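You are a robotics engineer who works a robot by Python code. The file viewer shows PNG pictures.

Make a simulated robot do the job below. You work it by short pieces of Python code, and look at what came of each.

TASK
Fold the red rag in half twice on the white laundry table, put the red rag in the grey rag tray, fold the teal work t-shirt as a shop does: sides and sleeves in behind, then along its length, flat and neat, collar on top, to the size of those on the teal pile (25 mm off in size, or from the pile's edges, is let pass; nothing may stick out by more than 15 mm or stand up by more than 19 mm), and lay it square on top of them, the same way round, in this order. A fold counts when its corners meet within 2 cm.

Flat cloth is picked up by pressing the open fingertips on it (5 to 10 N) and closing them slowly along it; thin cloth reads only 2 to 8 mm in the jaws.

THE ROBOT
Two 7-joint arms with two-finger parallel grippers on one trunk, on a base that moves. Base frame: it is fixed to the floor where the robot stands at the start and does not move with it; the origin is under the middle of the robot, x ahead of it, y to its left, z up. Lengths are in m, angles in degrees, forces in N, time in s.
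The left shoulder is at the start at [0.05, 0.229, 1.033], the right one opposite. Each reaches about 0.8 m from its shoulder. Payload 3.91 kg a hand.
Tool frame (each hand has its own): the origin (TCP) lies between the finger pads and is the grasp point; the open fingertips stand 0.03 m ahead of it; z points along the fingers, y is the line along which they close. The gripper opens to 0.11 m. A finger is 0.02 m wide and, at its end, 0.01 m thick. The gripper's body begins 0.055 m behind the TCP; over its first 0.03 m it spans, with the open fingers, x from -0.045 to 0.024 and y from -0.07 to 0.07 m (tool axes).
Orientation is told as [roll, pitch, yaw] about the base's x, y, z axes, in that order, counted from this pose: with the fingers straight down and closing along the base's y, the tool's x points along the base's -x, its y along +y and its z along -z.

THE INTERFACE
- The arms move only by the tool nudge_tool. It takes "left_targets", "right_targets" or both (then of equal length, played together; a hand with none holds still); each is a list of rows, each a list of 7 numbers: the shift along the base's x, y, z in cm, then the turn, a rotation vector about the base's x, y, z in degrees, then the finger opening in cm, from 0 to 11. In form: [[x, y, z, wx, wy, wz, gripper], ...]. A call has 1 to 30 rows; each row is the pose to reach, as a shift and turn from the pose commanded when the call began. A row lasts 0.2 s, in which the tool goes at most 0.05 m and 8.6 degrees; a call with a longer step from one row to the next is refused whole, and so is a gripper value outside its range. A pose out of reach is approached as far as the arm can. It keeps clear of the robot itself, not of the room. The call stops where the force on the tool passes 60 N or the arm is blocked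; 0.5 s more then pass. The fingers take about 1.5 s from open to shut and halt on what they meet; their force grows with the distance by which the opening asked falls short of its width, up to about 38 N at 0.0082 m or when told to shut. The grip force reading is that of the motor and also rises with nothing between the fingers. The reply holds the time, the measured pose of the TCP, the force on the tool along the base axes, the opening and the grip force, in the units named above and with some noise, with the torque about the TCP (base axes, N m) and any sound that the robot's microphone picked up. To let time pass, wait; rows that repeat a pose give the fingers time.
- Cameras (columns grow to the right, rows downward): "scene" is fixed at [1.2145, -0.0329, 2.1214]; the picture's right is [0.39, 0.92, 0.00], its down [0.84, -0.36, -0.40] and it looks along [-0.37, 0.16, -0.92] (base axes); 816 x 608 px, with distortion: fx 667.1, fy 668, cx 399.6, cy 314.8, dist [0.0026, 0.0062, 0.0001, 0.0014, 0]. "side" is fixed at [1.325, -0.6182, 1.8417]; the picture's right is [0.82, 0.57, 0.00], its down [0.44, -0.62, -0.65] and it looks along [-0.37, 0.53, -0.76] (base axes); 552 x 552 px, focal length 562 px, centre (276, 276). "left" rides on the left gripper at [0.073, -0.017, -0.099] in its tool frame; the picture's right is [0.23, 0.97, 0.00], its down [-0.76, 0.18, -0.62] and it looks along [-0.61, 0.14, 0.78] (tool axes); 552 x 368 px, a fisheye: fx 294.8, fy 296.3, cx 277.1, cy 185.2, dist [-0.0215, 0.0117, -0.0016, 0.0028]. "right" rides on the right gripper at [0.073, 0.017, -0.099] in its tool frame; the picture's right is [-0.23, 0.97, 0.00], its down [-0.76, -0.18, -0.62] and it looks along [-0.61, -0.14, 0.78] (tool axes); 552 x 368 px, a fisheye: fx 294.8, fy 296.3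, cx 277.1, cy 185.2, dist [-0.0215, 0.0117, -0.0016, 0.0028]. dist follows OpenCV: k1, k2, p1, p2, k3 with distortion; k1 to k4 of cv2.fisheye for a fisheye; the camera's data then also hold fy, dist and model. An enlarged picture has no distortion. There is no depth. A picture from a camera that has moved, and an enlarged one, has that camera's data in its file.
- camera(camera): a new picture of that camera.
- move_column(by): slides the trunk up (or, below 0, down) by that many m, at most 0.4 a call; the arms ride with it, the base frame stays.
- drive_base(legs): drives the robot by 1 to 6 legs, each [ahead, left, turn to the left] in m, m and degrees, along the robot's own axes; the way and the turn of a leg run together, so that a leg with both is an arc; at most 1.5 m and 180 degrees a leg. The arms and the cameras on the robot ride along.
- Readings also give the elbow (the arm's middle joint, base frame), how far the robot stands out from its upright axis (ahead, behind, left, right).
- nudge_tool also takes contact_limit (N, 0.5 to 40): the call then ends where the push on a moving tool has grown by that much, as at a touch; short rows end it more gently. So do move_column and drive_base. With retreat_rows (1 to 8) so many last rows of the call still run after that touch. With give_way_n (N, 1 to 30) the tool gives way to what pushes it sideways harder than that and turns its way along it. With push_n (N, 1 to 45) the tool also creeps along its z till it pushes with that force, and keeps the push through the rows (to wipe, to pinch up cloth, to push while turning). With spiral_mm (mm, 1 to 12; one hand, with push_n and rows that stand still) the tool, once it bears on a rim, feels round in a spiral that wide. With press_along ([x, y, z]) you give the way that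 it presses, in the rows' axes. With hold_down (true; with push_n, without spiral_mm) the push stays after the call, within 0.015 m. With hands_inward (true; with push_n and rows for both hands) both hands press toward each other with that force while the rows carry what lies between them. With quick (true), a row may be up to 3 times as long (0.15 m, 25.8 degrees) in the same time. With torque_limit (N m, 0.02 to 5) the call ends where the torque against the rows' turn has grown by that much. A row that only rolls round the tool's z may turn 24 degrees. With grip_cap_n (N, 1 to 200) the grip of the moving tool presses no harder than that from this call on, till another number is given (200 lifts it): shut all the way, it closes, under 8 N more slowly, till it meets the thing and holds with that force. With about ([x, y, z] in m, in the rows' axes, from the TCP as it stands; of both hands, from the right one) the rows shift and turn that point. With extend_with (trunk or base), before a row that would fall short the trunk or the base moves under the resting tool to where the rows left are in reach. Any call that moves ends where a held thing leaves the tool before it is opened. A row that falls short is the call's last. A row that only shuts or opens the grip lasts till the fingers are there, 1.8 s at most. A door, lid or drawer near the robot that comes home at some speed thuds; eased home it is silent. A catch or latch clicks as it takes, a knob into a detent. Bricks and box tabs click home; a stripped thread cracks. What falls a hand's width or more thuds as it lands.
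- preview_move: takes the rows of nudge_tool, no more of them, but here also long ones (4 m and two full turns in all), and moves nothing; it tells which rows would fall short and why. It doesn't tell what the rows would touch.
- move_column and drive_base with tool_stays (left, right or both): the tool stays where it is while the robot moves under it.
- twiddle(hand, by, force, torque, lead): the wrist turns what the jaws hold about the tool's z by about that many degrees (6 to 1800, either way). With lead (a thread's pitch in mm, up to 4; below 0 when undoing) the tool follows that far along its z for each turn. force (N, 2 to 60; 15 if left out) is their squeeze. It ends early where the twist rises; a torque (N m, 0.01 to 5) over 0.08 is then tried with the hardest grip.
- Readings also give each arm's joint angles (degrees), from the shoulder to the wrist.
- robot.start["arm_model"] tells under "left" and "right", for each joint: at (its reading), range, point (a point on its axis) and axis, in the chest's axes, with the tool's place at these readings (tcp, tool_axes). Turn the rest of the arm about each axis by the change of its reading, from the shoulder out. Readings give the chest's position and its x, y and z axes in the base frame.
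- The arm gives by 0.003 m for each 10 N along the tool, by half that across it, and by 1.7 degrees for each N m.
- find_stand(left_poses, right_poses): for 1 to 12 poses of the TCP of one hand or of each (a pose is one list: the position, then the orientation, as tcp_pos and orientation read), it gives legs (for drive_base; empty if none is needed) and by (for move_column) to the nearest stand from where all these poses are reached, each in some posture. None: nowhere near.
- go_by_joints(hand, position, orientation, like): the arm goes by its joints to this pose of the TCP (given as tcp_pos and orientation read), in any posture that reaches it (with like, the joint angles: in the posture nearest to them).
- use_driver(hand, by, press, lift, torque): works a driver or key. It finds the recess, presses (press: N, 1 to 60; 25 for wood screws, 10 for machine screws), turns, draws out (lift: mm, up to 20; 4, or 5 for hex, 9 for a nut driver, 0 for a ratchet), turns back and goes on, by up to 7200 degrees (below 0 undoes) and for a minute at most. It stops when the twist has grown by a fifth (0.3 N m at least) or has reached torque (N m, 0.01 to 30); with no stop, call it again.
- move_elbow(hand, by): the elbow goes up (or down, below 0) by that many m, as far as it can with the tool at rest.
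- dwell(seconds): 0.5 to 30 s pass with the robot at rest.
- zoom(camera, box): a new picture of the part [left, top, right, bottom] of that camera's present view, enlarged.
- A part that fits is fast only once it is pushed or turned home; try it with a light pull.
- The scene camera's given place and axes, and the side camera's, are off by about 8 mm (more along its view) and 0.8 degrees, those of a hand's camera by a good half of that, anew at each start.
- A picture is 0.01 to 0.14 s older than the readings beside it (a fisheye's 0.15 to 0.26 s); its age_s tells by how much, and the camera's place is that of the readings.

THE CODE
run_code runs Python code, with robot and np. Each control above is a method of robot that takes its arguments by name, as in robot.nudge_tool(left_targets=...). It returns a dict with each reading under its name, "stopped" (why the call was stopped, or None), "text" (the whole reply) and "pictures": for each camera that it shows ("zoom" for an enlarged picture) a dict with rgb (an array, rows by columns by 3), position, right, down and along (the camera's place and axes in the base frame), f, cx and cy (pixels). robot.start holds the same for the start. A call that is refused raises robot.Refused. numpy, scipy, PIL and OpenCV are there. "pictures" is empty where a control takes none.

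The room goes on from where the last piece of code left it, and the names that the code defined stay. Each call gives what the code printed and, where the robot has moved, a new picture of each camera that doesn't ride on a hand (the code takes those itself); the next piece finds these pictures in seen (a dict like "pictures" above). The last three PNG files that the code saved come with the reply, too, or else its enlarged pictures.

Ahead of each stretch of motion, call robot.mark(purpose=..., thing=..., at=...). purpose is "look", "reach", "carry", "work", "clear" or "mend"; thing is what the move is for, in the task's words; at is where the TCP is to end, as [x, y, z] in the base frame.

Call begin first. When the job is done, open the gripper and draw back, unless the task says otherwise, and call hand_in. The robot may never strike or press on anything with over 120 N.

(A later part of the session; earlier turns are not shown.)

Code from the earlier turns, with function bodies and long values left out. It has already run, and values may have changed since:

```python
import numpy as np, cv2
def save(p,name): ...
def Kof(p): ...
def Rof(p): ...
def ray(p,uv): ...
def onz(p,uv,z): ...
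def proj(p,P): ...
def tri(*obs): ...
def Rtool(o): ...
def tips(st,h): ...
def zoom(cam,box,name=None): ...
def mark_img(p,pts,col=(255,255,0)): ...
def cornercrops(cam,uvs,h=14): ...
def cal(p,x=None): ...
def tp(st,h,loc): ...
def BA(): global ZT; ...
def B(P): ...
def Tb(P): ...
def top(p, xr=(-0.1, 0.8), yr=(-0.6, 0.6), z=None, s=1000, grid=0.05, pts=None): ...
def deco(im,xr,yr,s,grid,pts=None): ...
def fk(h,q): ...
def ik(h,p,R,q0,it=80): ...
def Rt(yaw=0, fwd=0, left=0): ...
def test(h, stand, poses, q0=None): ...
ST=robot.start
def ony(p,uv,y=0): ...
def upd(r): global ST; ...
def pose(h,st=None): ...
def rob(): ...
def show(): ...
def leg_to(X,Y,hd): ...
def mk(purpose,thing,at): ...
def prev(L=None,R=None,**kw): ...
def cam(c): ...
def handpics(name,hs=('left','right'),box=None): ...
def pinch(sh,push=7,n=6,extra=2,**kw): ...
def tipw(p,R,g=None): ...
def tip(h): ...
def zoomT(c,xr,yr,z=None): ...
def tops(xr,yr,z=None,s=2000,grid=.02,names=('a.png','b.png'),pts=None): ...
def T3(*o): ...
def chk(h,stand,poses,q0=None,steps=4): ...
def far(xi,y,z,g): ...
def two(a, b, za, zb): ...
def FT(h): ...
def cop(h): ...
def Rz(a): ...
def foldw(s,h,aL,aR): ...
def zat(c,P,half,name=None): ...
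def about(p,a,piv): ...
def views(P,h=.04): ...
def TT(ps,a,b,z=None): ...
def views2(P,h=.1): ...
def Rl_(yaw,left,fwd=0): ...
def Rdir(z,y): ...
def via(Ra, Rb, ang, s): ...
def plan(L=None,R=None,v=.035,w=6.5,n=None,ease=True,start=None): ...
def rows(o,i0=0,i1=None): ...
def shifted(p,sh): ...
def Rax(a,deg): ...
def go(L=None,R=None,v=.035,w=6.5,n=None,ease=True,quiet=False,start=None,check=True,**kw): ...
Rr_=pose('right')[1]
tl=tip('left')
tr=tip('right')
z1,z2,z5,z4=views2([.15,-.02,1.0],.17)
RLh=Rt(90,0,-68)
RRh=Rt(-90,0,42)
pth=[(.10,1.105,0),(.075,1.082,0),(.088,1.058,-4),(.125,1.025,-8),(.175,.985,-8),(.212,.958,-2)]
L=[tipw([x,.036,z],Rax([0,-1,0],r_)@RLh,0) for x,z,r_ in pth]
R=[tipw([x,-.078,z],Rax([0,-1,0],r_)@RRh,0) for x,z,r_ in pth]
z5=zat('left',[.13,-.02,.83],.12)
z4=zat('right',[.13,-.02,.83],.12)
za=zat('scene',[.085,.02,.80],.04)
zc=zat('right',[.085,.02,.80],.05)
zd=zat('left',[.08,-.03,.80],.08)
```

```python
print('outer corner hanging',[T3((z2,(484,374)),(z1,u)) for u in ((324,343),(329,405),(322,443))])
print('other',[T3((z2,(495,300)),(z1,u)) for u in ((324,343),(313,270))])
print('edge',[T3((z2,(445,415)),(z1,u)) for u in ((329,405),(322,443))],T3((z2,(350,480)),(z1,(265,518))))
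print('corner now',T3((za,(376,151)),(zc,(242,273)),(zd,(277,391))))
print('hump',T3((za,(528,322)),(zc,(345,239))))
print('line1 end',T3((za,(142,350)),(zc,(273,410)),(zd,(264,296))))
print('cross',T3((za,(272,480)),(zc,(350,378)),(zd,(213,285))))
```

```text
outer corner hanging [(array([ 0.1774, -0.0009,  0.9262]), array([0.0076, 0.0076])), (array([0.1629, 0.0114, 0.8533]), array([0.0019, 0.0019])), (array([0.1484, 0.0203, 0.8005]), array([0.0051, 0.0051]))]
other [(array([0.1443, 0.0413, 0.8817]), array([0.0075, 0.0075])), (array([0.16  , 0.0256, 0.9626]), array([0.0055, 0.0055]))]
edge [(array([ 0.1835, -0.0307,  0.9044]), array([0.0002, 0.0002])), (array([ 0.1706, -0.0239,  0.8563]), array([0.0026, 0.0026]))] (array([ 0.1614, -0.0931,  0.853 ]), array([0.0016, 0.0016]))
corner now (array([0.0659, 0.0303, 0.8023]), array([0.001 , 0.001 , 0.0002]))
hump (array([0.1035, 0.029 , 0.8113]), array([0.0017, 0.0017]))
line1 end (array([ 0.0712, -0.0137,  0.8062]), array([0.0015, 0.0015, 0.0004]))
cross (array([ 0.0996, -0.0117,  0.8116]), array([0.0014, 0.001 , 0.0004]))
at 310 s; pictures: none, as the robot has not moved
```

```python
pth=[(.205,1.0,-2),(.19,1.05,0),(.18,1.10,0)]
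L=[tipw([x,.0345,z],Rax([0,-1,0],r_)@RLh,0) for x,z,r_ in pth]
R=[tipw([x,-.0765,z],Rax([0,-1,0],r_)@RRh,0) for x,z,r_ in pth]
mk('mend','red rag',L[-1][0])
go(L,R,v=.018)
z1,z2,z5,z4=views2([.175,-.02,.86],.09)
```

```text
t 312.4 stopped None robot [-0.283 -0.012 15.05   1.213]
  left [0.1792 0.0634 1.111 ] z [ 0.   -0.93 -0.37] y [-1. -0.  0.] w 0.0017 F [-0.2 -0.1 -0.4] gf 38.2 elb [-0.06  0.42  1.14] [ 74  28 -72  86 132 -58 117]
  right [ 0.1795 -0.0965  1.1224] z [-0.    0.67 -0.74] y [ 1.  0. -0.] w 0.0023 F [-0.   0.5 -0.6] gf 33.7 elb [ 0.03 -0.39  1.06] [ 41  46 -13 116 -86  97 -25]
at 314 s; pictures: scene, side, a.png, b.png, c.png
```

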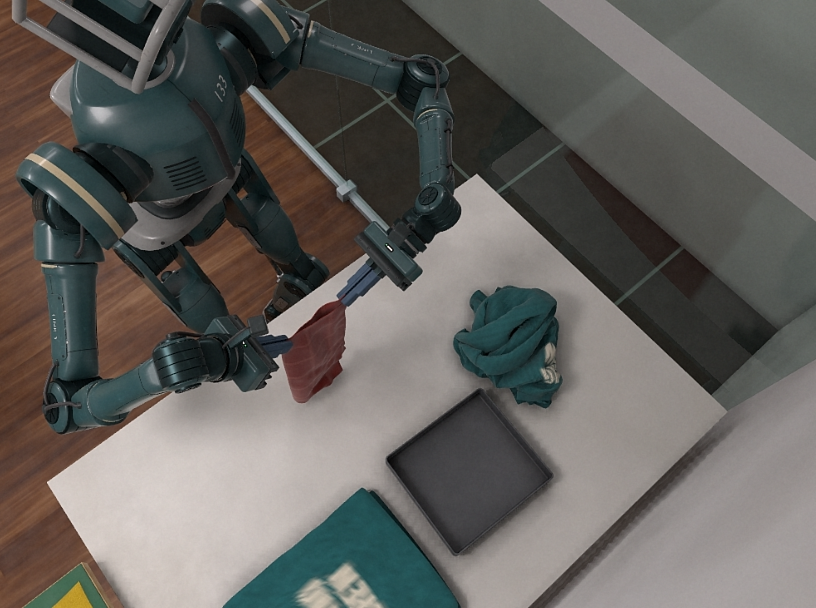

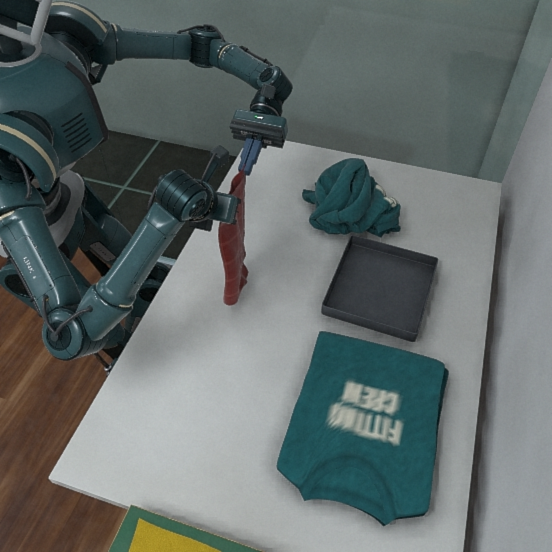

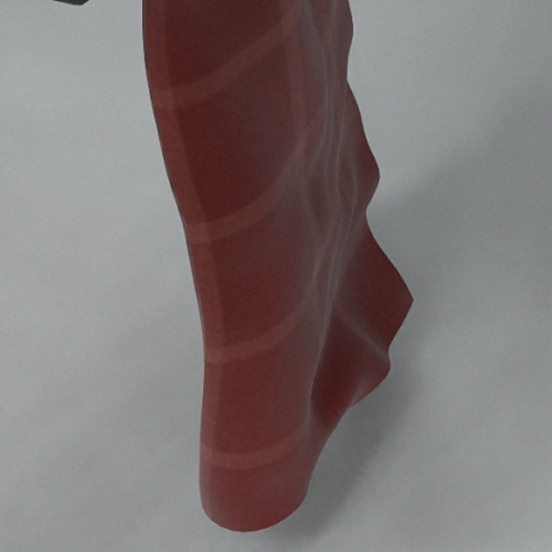

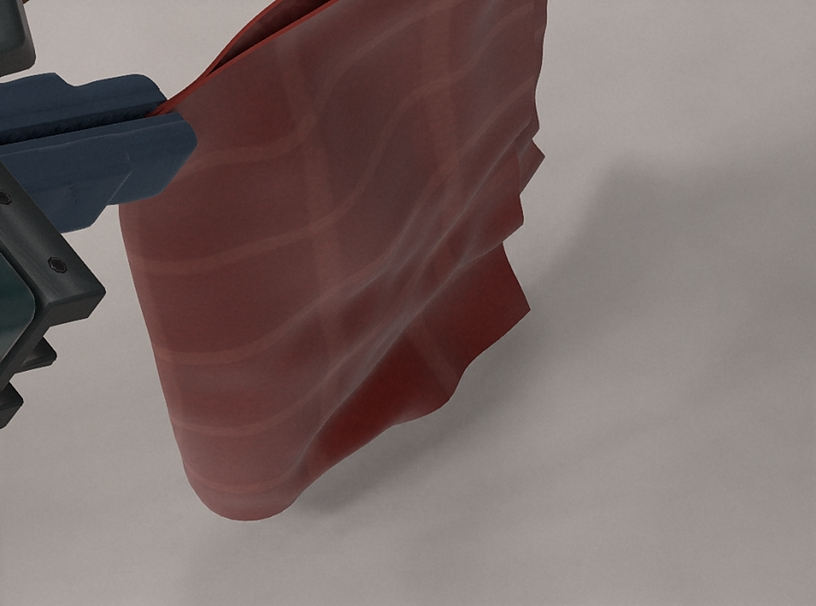

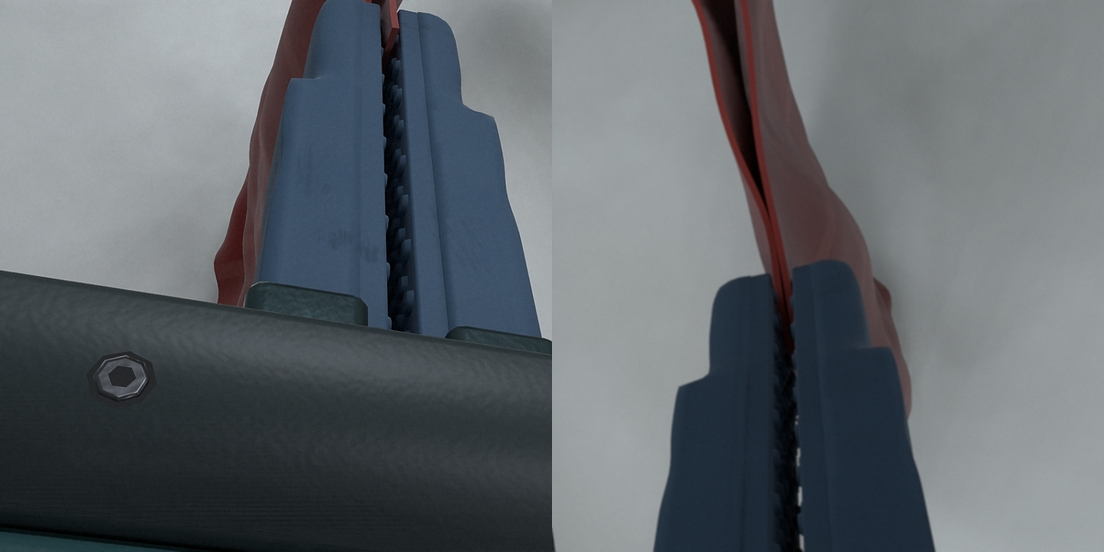

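```python
print('outer corner',T3((z2,(530,310)),(z1,(413,300))))
print('line end',T3((z2,(452,393)),(z1,(389,362))))
print('far edge pts',T3((z2,(503,245)),(z1,(365,212))),T3((z2,(523,222)),(z1,(379,178))))
print('loop',T3((z2,(245,520)),(z1,(250,531))))
for z in (.82,.83,.84,.85): print(z,Tb(onz(cal(z2),(545,156),z)).round(3))
print(tip('left'),tip('right'))
```

```text
outer corner (array([0.2008, 0.0106, 0.8296]), array([0.0101, 0.0101]))
line end (array([ 0.207 , -0.0244,  0.8383]), array([0.008, 0.008]))
far edge pts (array([0.1881, 0.011 , 0.8671]), array([0.0069, 0.0069])) (array([0.1902, 0.0181, 0.8774]), array([0.0075, 0.0075]))
loop (array([ 0.1885, -0.093 ,  0.822 ]), array([0.0027, 0.0027]))
0.82 [0.151 0.047 0.82 ]
0.83 [0.154 0.045 0.83 ]
0.84 [0.158 0.043 0.84 ]
0.85 [0.161 0.041 0.85 ]
[0.1792 0.0355 1.1   ] [ 0.1794 -0.0764  1.1001]
at 314 s; pictures: none, as the robot has not moved
```

```python
z1=zat('side',[.175,-.02,.86],.09);z2=zat('scene',[.175,-.02,.86],.09);z1b=zat('side',[.175,-.02,.86],.09)
save(z1['rgb'],'a.png');save(z2['rgb'],'b.png');save(z1b['rgb'],'c.png')
```

```text
at 316 s; pictures: a.png, b.png, c.png
```

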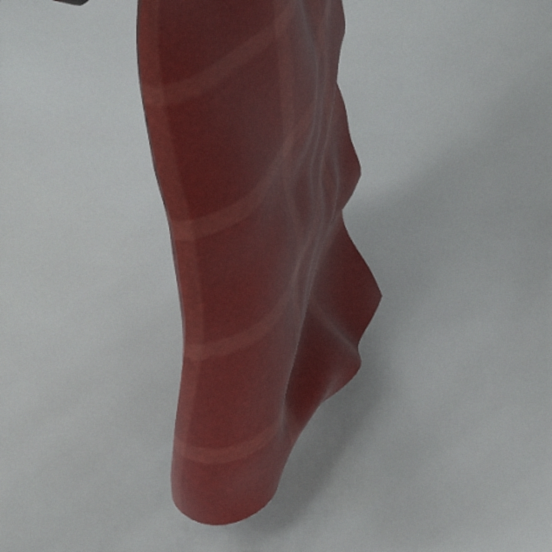

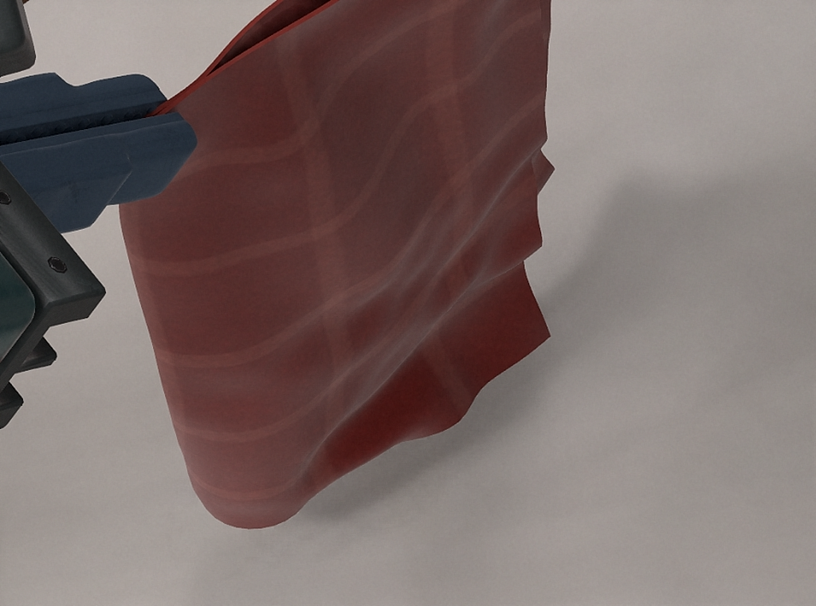

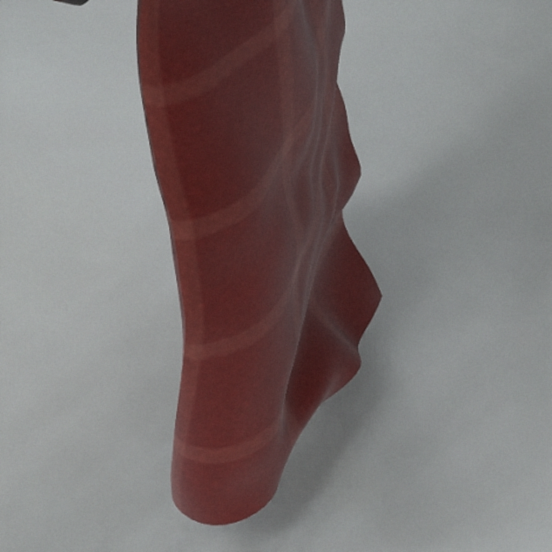

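```python
print('outer corner',T3((z2,(550,336)),(z1,(381,296))))
print('line end',T3((z2,(467,412)),(z1,(359,358))))
print('far edge pts',T3((z2,(523,262)),(z1,(343,212))),T3((z2,(542,244)),(z1,(361,175))))
print('loop',T3((z2,(250,528)),(z1,(222,524))))
for z in (.82,.83,.84,.85): print(z,Tb(onz(cal(z2),(554,169),z)).round(3))
```

```text
outer corner (array([0.1986, 0.0118, 0.823 ]), array([0., 0.]))
line end (array([ 0.2041, -0.0235,  0.8329]), array([0.0004, 0.0004]))
far edge pts (array([0.1859, 0.014 , 0.8587]), array([0.0002, 0.0002])) (array([0.1903, 0.0192, 0.8733]), array([0.0004, 0.0004]))
loop (array([ 0.1848, -0.0932,  0.8206]), array([0.0032, 0.0032]))
0.82 [0.156 0.047 0.82 ]
0.83 [0.159 0.045 0.83 ]
0.84 [0.163 0.043 0.84 ]
0.85 [0.166 0.041 0.85 ]
at 316 s; pictures: none, as the robot has not moved
```

```python
tr=tip('right');tl=tip('left');dv=tl-tr
L=[];R=[]
for s in (.5,1):
    Q=Rz(-15*s)@Rax([1,0,0],-26*s);p=tr+np.array([.03,.0,.06])*s
    R.append(tipw(p,Q@RRh,0));L.append(tipw(p+Q@dv*(1-.02*s),Q@RLh,0))
mk('mend','red rag',L[-1][0])
go(L,R,v=.015,w=4)
z5=zat('left',tip('left'),.03)
go([(None,None,.008)],None,n=2)
upd(robot.dwell(seconds=1.0))
z6=zat('left',tip('left'),.03)
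z1=zat('side',[.2,-.06,1.0],.18);z2=zat('scene',[.2,-.06,1.0],.16)
save(z1['rgb'],'a.png');save(z2['rgb'],'b.png');save(np.hstack([z5['rgb'],z6['rgb']]),'c.png')
```

```text
t 318.3 stopped None robot [-0.283 -0.012 15.05   1.214]
  left [0.243  0.0472 1.1105] z [-0.26 -0.96  0.07] y [-0.97  0.26  0.  ] w 0.0017 F [-0.2 -0.2 -0.5] gf 38.1 elb [-0.    0.28  1.11] [ 68  -1 -51  34 139 -93  91]
  right [ 0.2078 -0.084   1.1892] z [ 0.08  0.27 -0.96] y [ 0.97 -0.26  0.01] w 0.0023 F [-0.1  0.1 -0.5] gf 33.6 elb [ 0.1  -0.37  1.21] [ 85  46 -53 104 -85 107  -3]
t 319.5 stopped None robot [-0.283 -0.012 15.05   1.214]
  left [0.243  0.0475 1.1103] z [-0.26 -0.96  0.07] y [-0.97  0.26  0.  ] w 0.0083 F [-0.3  0.1 -0.5] gf 0.0 elb [-0.01  0.28  1.11] [ 68  -1 -51  34 139 -93  91]
  right [ 0.2077 -0.0839  1.1892] z [ 0.08  0.27 -0.96] y [ 0.97 -0.25  0.01] w 0.0023 F [-0.   0.2 -0.6] gf 33.5 elb [ 0.1  -0.37  1.21] [ 85  46 -53 104 -85 107  -3]
at 322 s; pictures: scene, side, a.png, b.png, c.png
```

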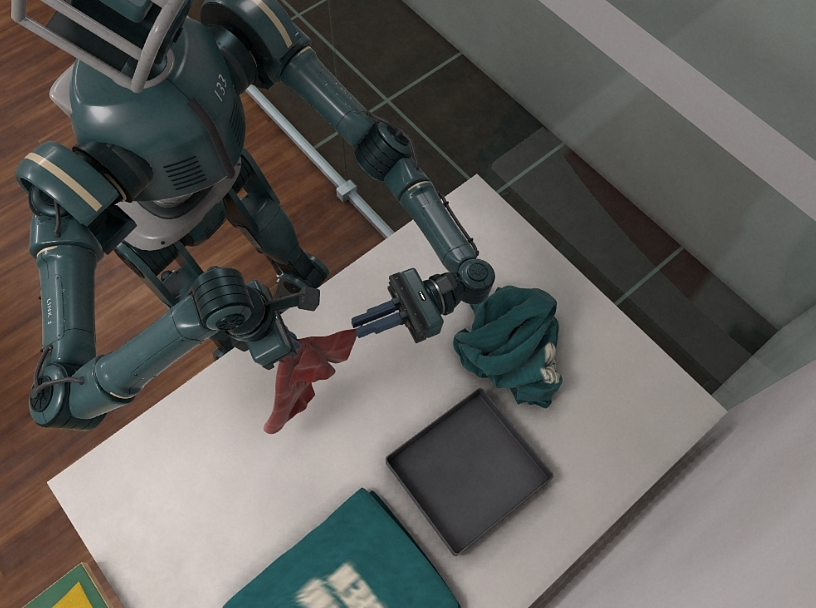

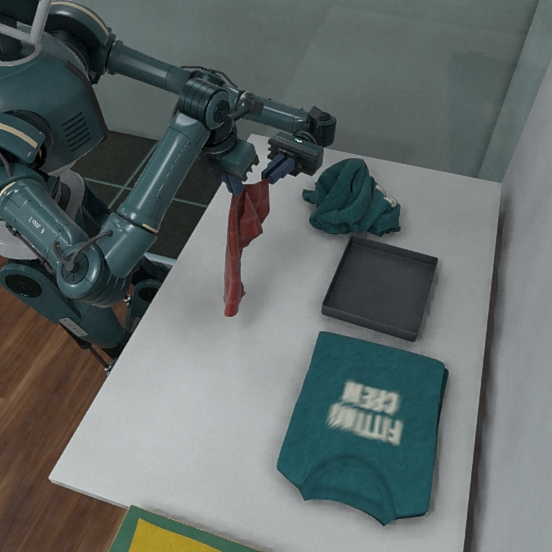

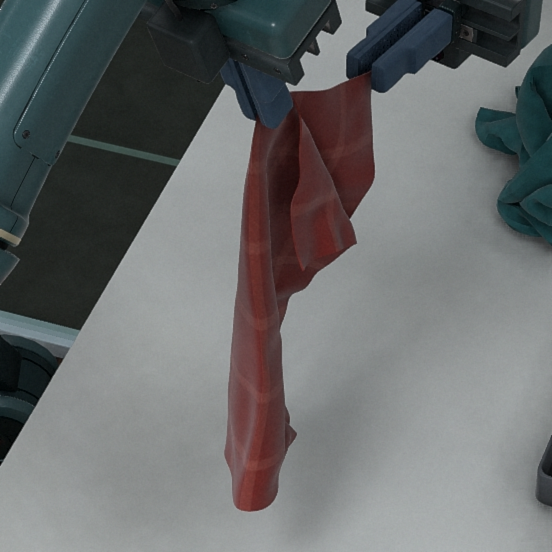

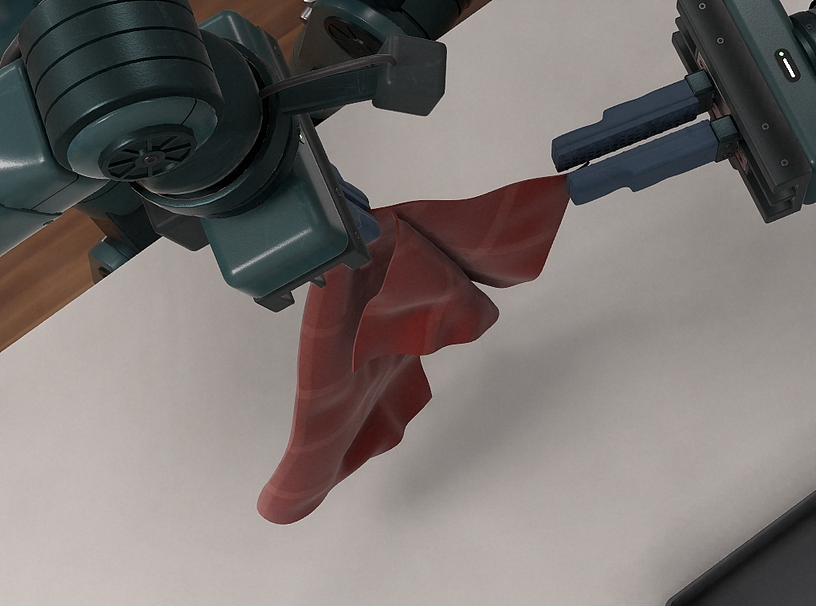

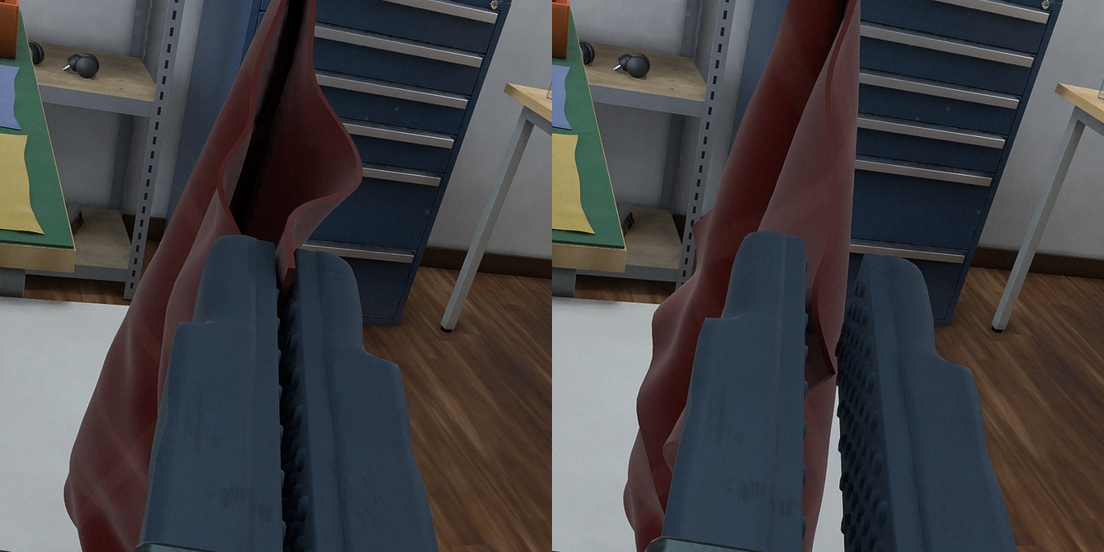

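```python
P=tip('left')+[0,-.005,-.005]
z1,z2,z5,z4=views2(P,.035)
```

```text
at 322 s; pictures: a.png, b.png, c.png
```

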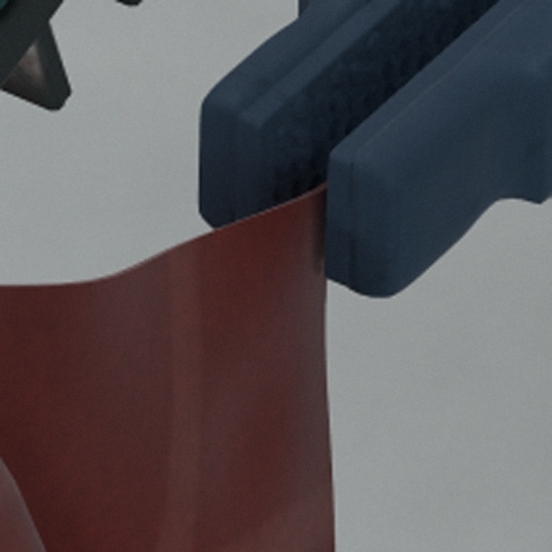

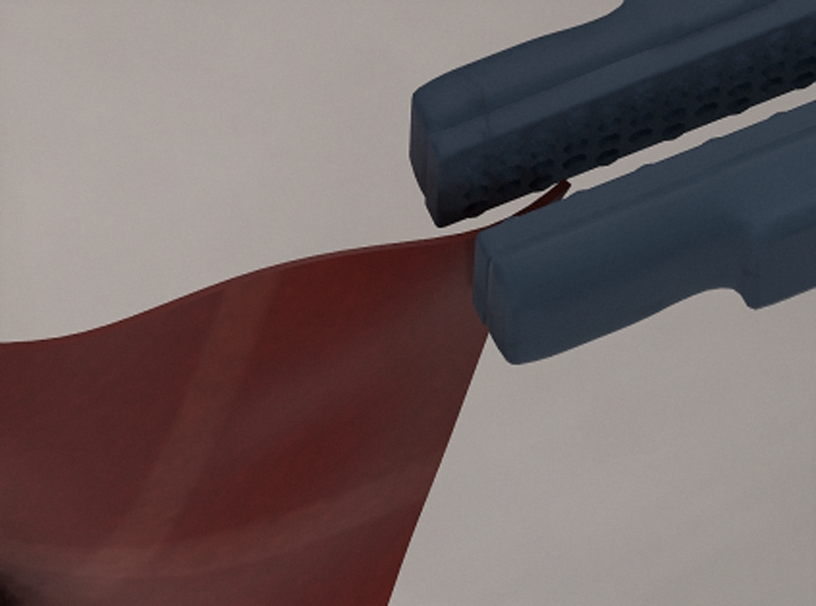

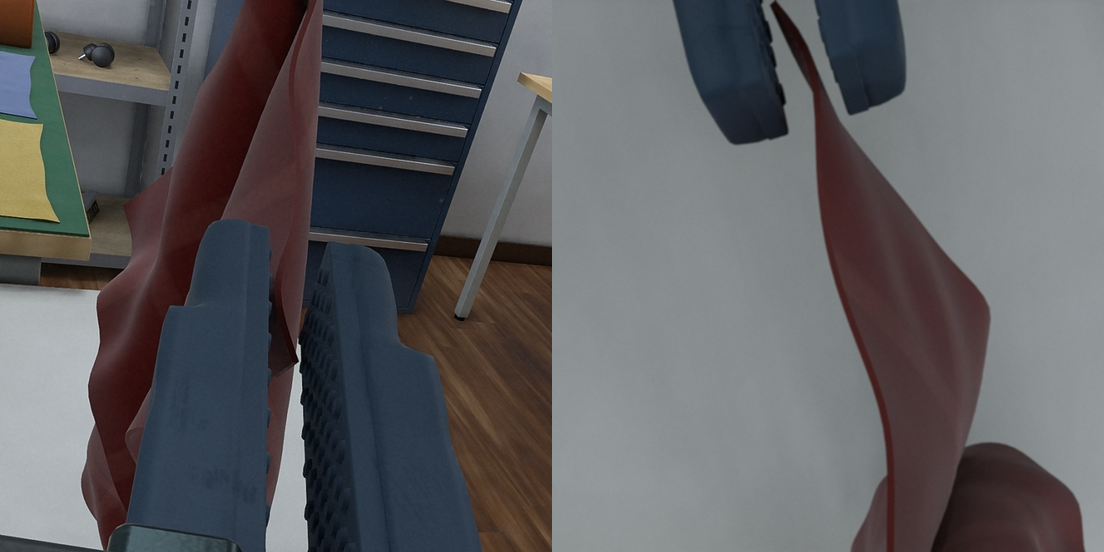

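```python
tl=tip('left');RLn=pose('left')[1]
mk('mend','red rag',tl)
go([tipw(tl+[0,-.001,-.005],RLn,.007),tipw(tl+RLn[:,2]*.002+[0,0,-.006],RLn,0)],None,n=3)
assert ST['left_width']>.0005
L=[tipw([.215,.04,1.16],Rz(-8)@Rt(90,0,-72),0),tipw([.2,.06,1.225],Rt(90,0,-45),0)]
R=[tipw([.2,-.065,1.15],Rz(-8)@Rt(-90,0,35),0),tipw([.2,-.025,1.15],Rt(-90,0,58),0)]
mk('mend','red rag',L[-1][0])
go(L,R,v=.02,quiet=True)
L=[tipw([.2,.06,1.226],Rt(90,0,-43),0),tipw([.2,.065,1.23],Rt(90,0,-32),0),tipw([.2,.07,1.235],Rt(90,0,-25),0)]
R=[tipw([.2,-.027,1.15],Rt(-90,0,58),.014),tipw([.2,-.08,1.12],Rt(-90,0,62),.03),tipw([.2,-.11,1.02],Rt(-90,0,72),.04)]
mk('mend','red rag',R[-1][0])
go(L,R,v=.025)
upd(robot.dwell(seconds=1.5))
z1,z2,z5,z4=views2([.2,.05,1.02],.2)
```

```text
t 323.6 stopped None robot [-0.283 -0.012 15.05   1.214]
  left [0.2429 0.0456 1.104 ] z [-0.26 -0.96  0.07] y [-0.96  0.26  0.  ] w 0.0017 F [ 0.1  0.1 -0.5] gf 38.6 elb [-0.    0.27  1.11] [ 68  -2 -51  31 139 -94  90]
  right [ 0.2077 -0.0839  1.1892] z [ 0.08  0.27 -0.96] y [ 0.97 -0.25  0.01] w 0.0023 F [ 0.1  0.3 -0.5] gf 33.8 elb [ 0.1  -0.37  1.21] [ 85  46 -53 104 -85 107  -3]
t 329.0 stopped None robot [-0.283 -0.012 15.05   1.212]
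  left [0.2005 0.083  1.2627] z [-0.   -0.43 -0.9 ] y [-1.  0. -0.] w 0.0017 F [ 0.1  0.1 -0.4] gf 37.8 elb [-0.01  0.33  1.3 ] [106   9 -71  62 114 -98 137]
  right [ 0.1993 -0.1383  1.0292] z [ 0.    0.95 -0.31] y [1.   0.   0.01] w 0.0389 F [-0.3  0.6 -0.2] gf 0.0 elb [-0.05 -0.49  1.11] [ 18  71 -27 104 -40  54 -81]
at 332 s; pictures: scene, side, a.png, b.png, c.png
```

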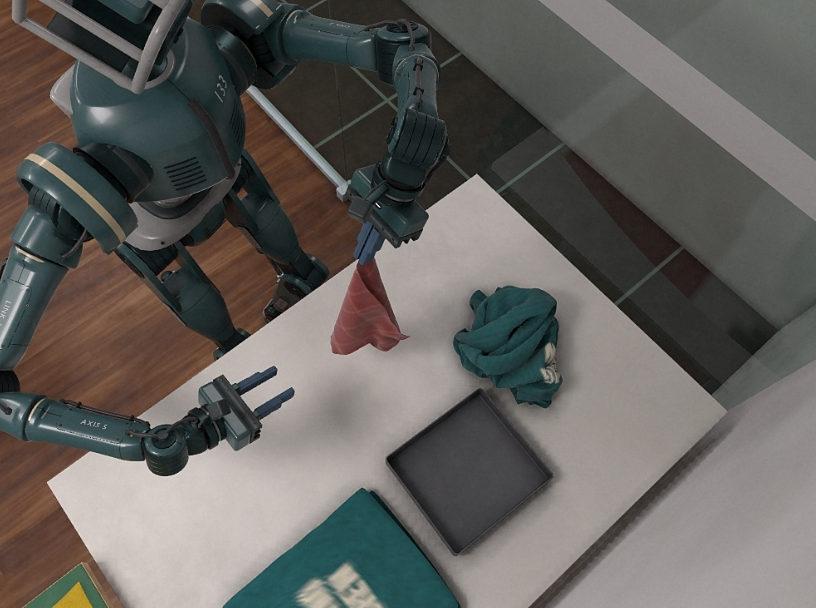

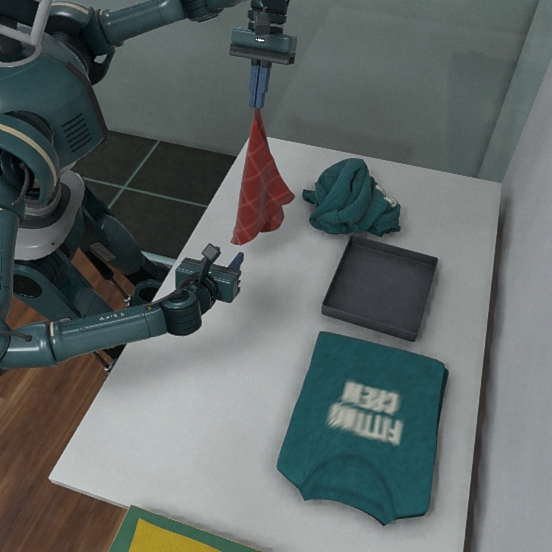

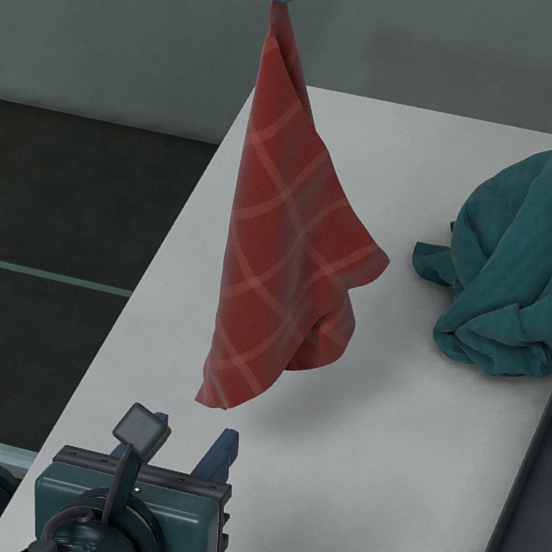

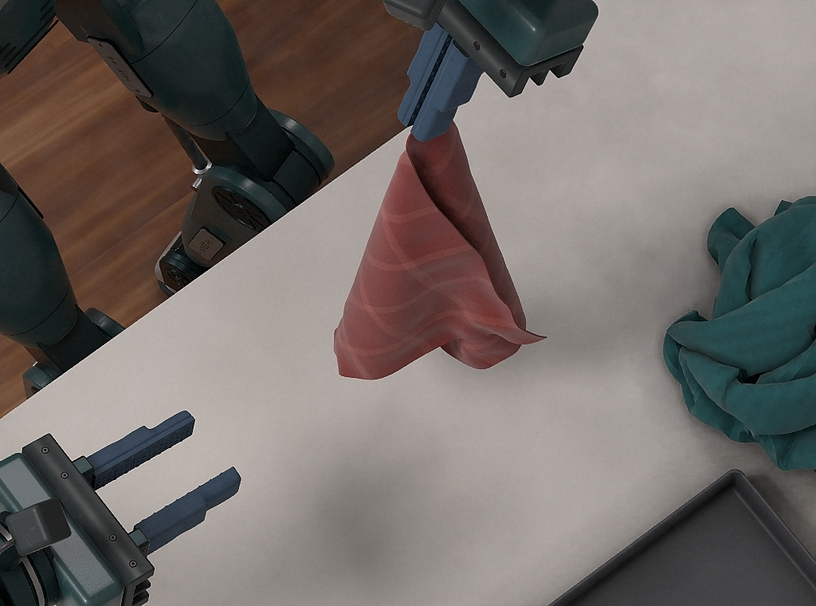

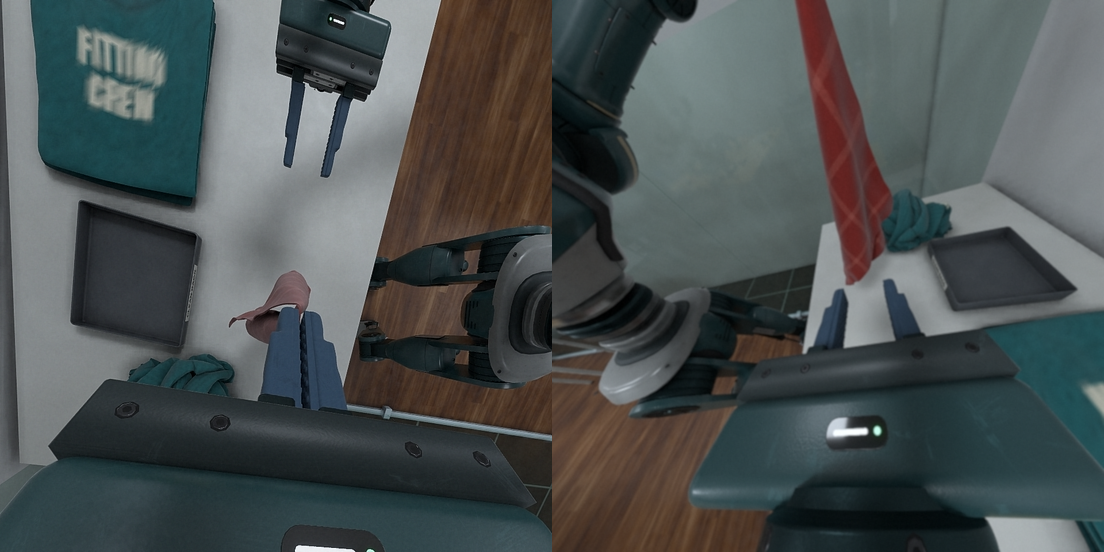

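```python
c0,e=T3((z1,(389,261)),(z2,(546,337)),(z5,(230,327)));print(c0,e)
z1,z2,z5,z4=views2(c0+[-.01,0,.01],.05)
```

```text
[0.2708 0.1107 1.0027] [0.0038 0.0017 0.0043]
at 333 s; pictures: a.png, b.png, c.png
```

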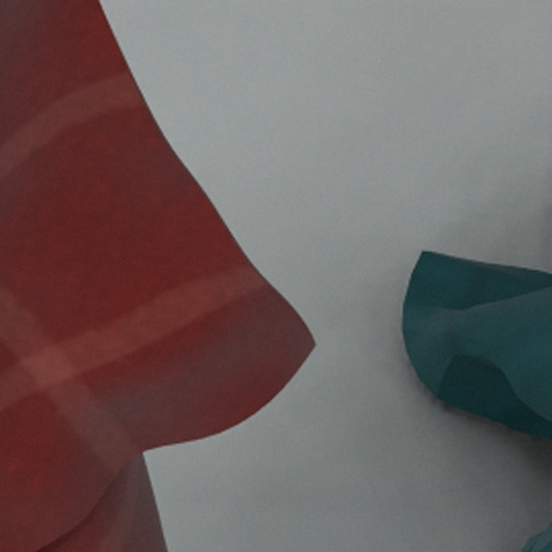

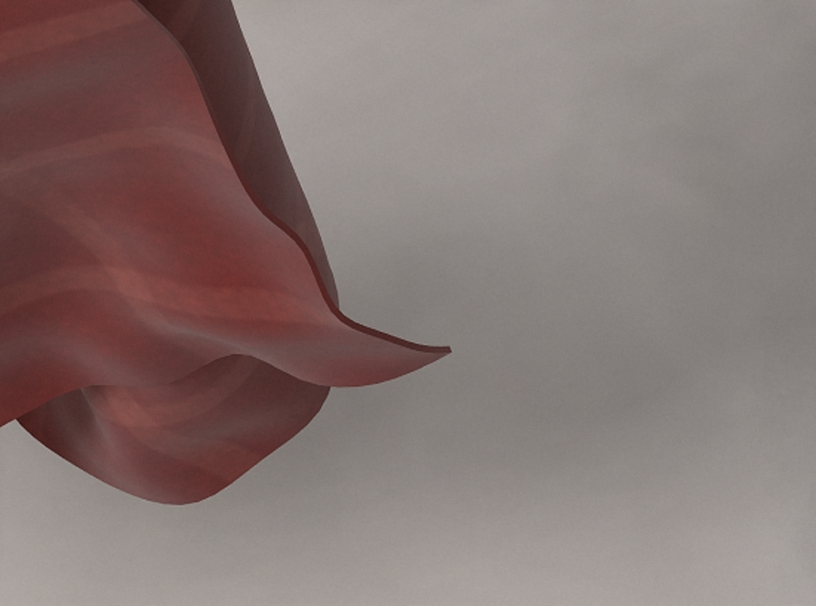

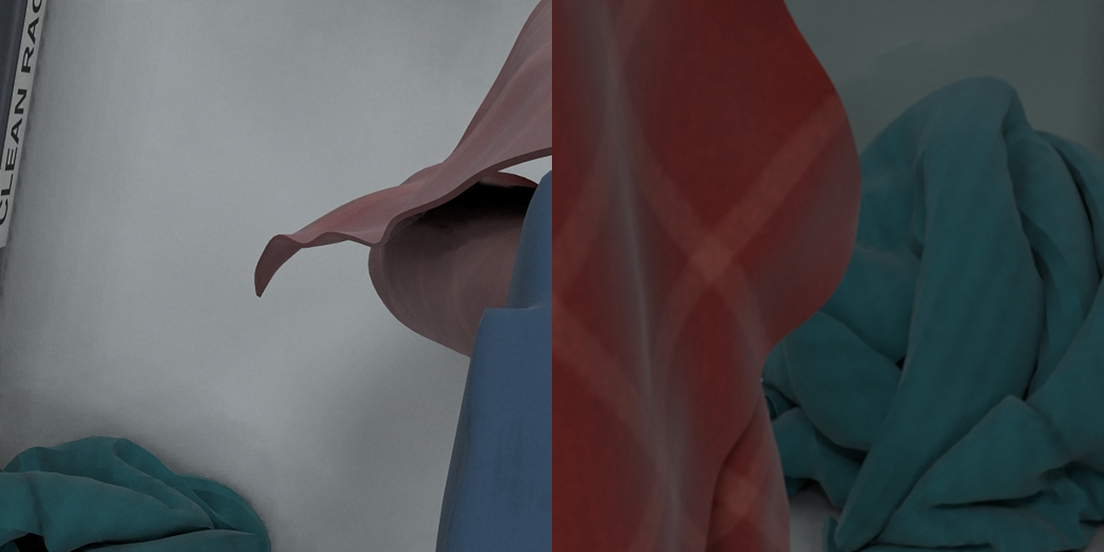

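```python
tl=tip('left')
L=[tipw([.19,.08,1.235],Rz(-65)@Rt(90,0,-13),0),tipw([.17,.09,1.235],Rt(-40,0,-3),0)]
cn=np.array([.17,.09,1.235])+Rz(-130)@(c0-tl);print(cn)
R=[tipw([.185,-.1,1.015],Rz(5)@Rt(-90,0,76),.04),tipw(cn+[.01,-.07,0],Rz(10)@Rt(-90,0,80),.04)]
mk('mend','red rag',R[-1][0])
go(L,R,w=6)
upd(robot.dwell(seconds=1.5))
z1,z2,z5,z4=views2(cn,.08)
```

```text
[0.1559 0.01   1.0021]
t 338.3 stopped None robot [-0.283 -0.012 15.05   1.214]
  left [0.1703 0.0921 1.2648] z [ 0.   -0.06 -1.  ] y [ 0.64  0.77 -0.04] w 0.0017 F [ 0.1 -0.1 -0.5] gf 38.5 elb [-0.03  0.31  1.36] [ 118    6  -86   65  115 -104   10]
  right [ 0.1717 -0.0893  1.0069] z [-0.17  0.97 -0.18] y [ 0.99  0.17 -0.01] w 0.0389 F [-0.4  0.3 -0.6] gf 0.1 elb [-0.04 -0.45  1.06] [ 20  59 -31 101 -40  60 -86]
at 340 s; pictures: scene, side, a.png, b.png, c.png
```

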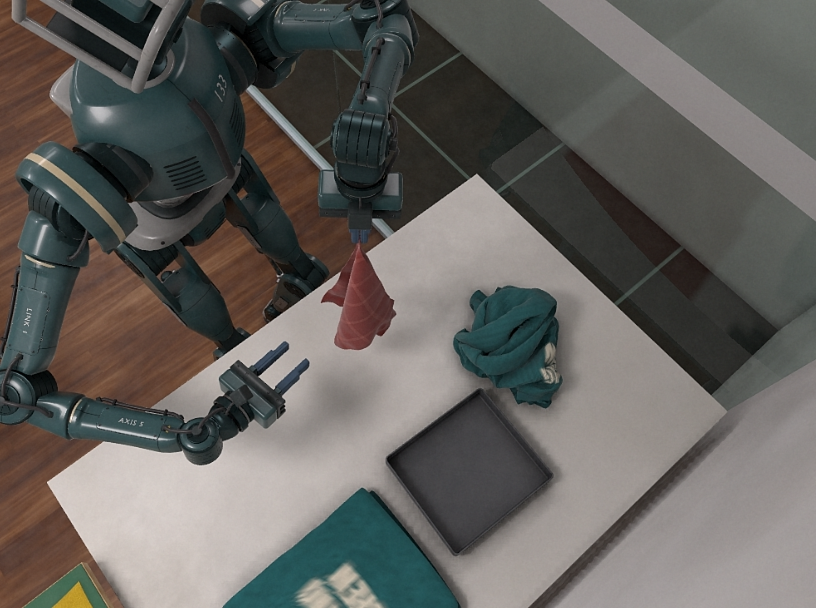

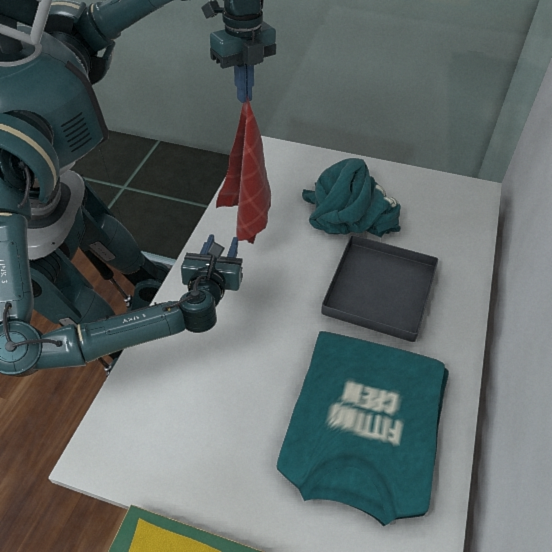

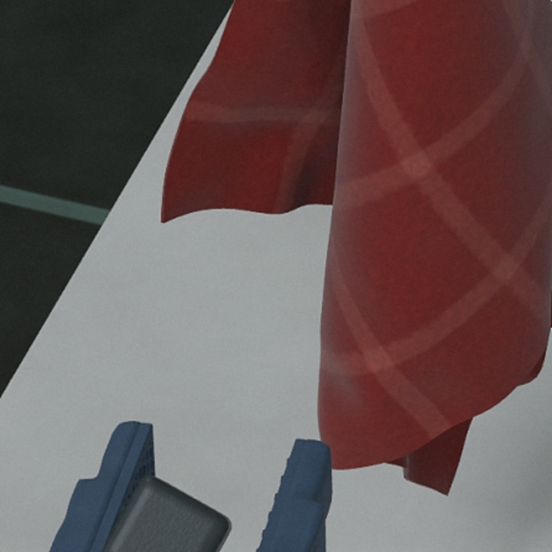

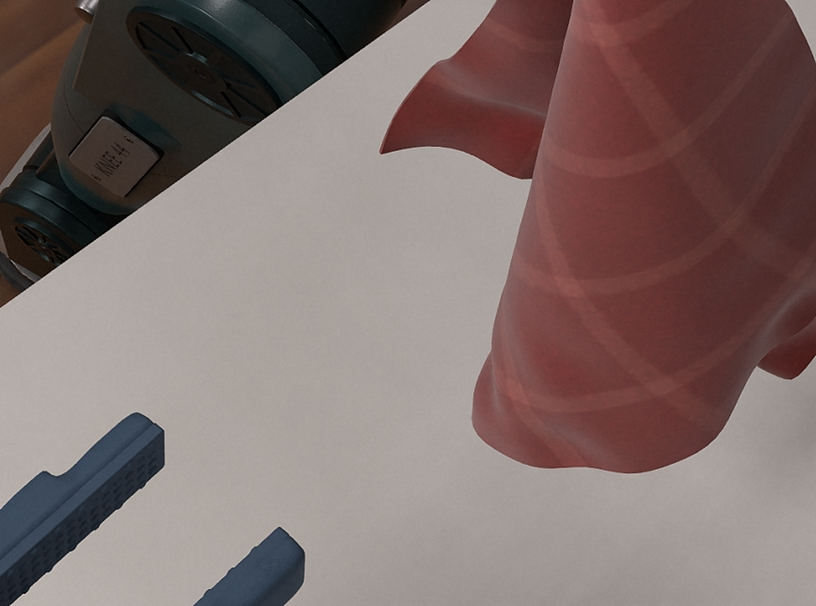

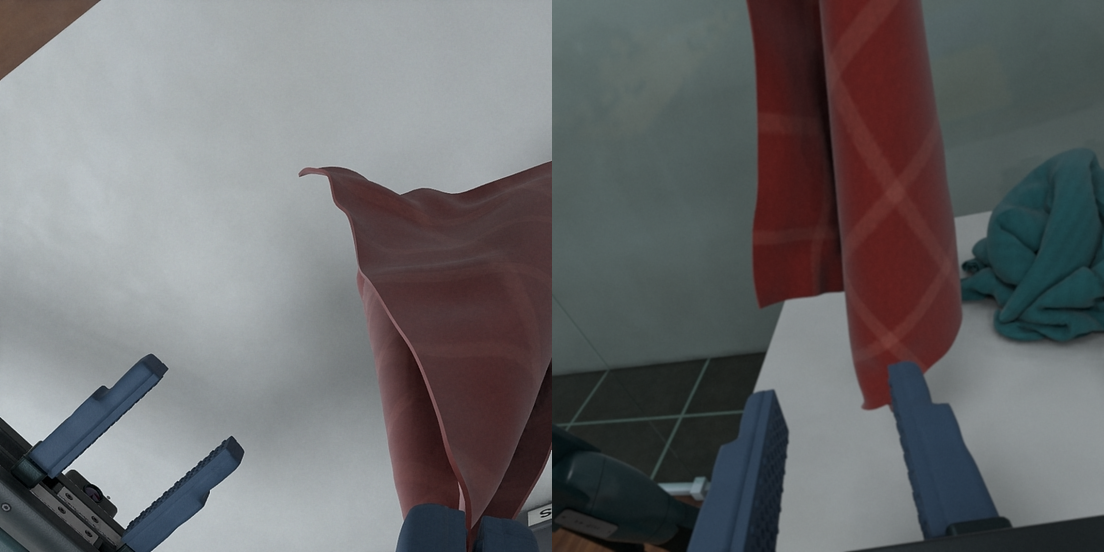

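```python
c0,e=T3((z1,(163,222)),(z2,(381,153)),(z5,(299,176)),(z4,(761-552,307)));print(c0,e)
c1,e=T3((z2,(440,63)),(z5,(332,190)),(z1,(183,115)));print(c1,e,c1-c0)
c2,e=T3((z2,(520,177)),(z1,(280,213)),(z4,(815-552,295)));print(c2,e,c2-c0)
sh=np.array([.06,-.05,0])
tl=tip('left');RLn=pose('left')[1]
Rr2=Rz(-14)@Rt(-90,0,82);zf=Rr2[:,2]
L=[tipw(tl+sh,Rz(6)@RLn,0)];cn=tl+sh+Rz(6)@(c0-tl);print(cn)
R=[tipw(cn-zf*.03,Rr2,.04)]
print(chk('right',rob(),[R[0][:2],tipw(cn+zf*.02,Rr2)[:2]]))
mk('mend','red rag',R[-1][0])
go(L,R,v=.008)
upd(robot.dwell(seconds=1.0))
z1,z2,z5,z4=views2(cn,.05)
```

```text
[0.1119 0.0333 0.9905] [0.0014 0.0003 0.0006 0.0011]
[0.1163 0.0509 1.0213] [0.0038 0.0042 0.0044] [0.0044 0.0176 0.0308]
[0.1372 0.0597 0.9789] [0.0006 0.0013 0.0009] [ 0.0253  0.0264 -0.0116]
[ 0.1782 -0.0225  0.9905]
(np.float64(1.5242496081695256e-05), np.float64(26.68278377320118), array([ 15.1384,  58.4175, -38.5848, 114.7141, -48.5044,  20.3632, -79.7322]), array([[-0.0851, -0.4797,  1.0696],
       [-0.0504, -0.4528,  1.0508]]))
t 343.1 stopped None robot [-0.283 -0.012 15.05   1.214]
  left [0.2286 0.0412 1.2649] z [ 0.01 -0.05 -1.  ] y [ 0.56  0.83 -0.04] w 0.0017 F [ 0.   0.  -0.4] gf 37.5 elb [-0.01  0.2   1.35] [ 117  -14  -88   32  111 -107    2]
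  right [ 0.1641 -0.08    0.9991] z [ 0.24  0.96 -0.14] y [ 0.97 -0.24 -0.  ] w 0.0389 F [-0.2  0.7 -0.7] gf 0.2 elb [-0.09 -0.48  1.07] [  0  64 -23 117 -39  26 -88]
at 346 s; pictures: scene, side, a.png, b.png, c.png
```

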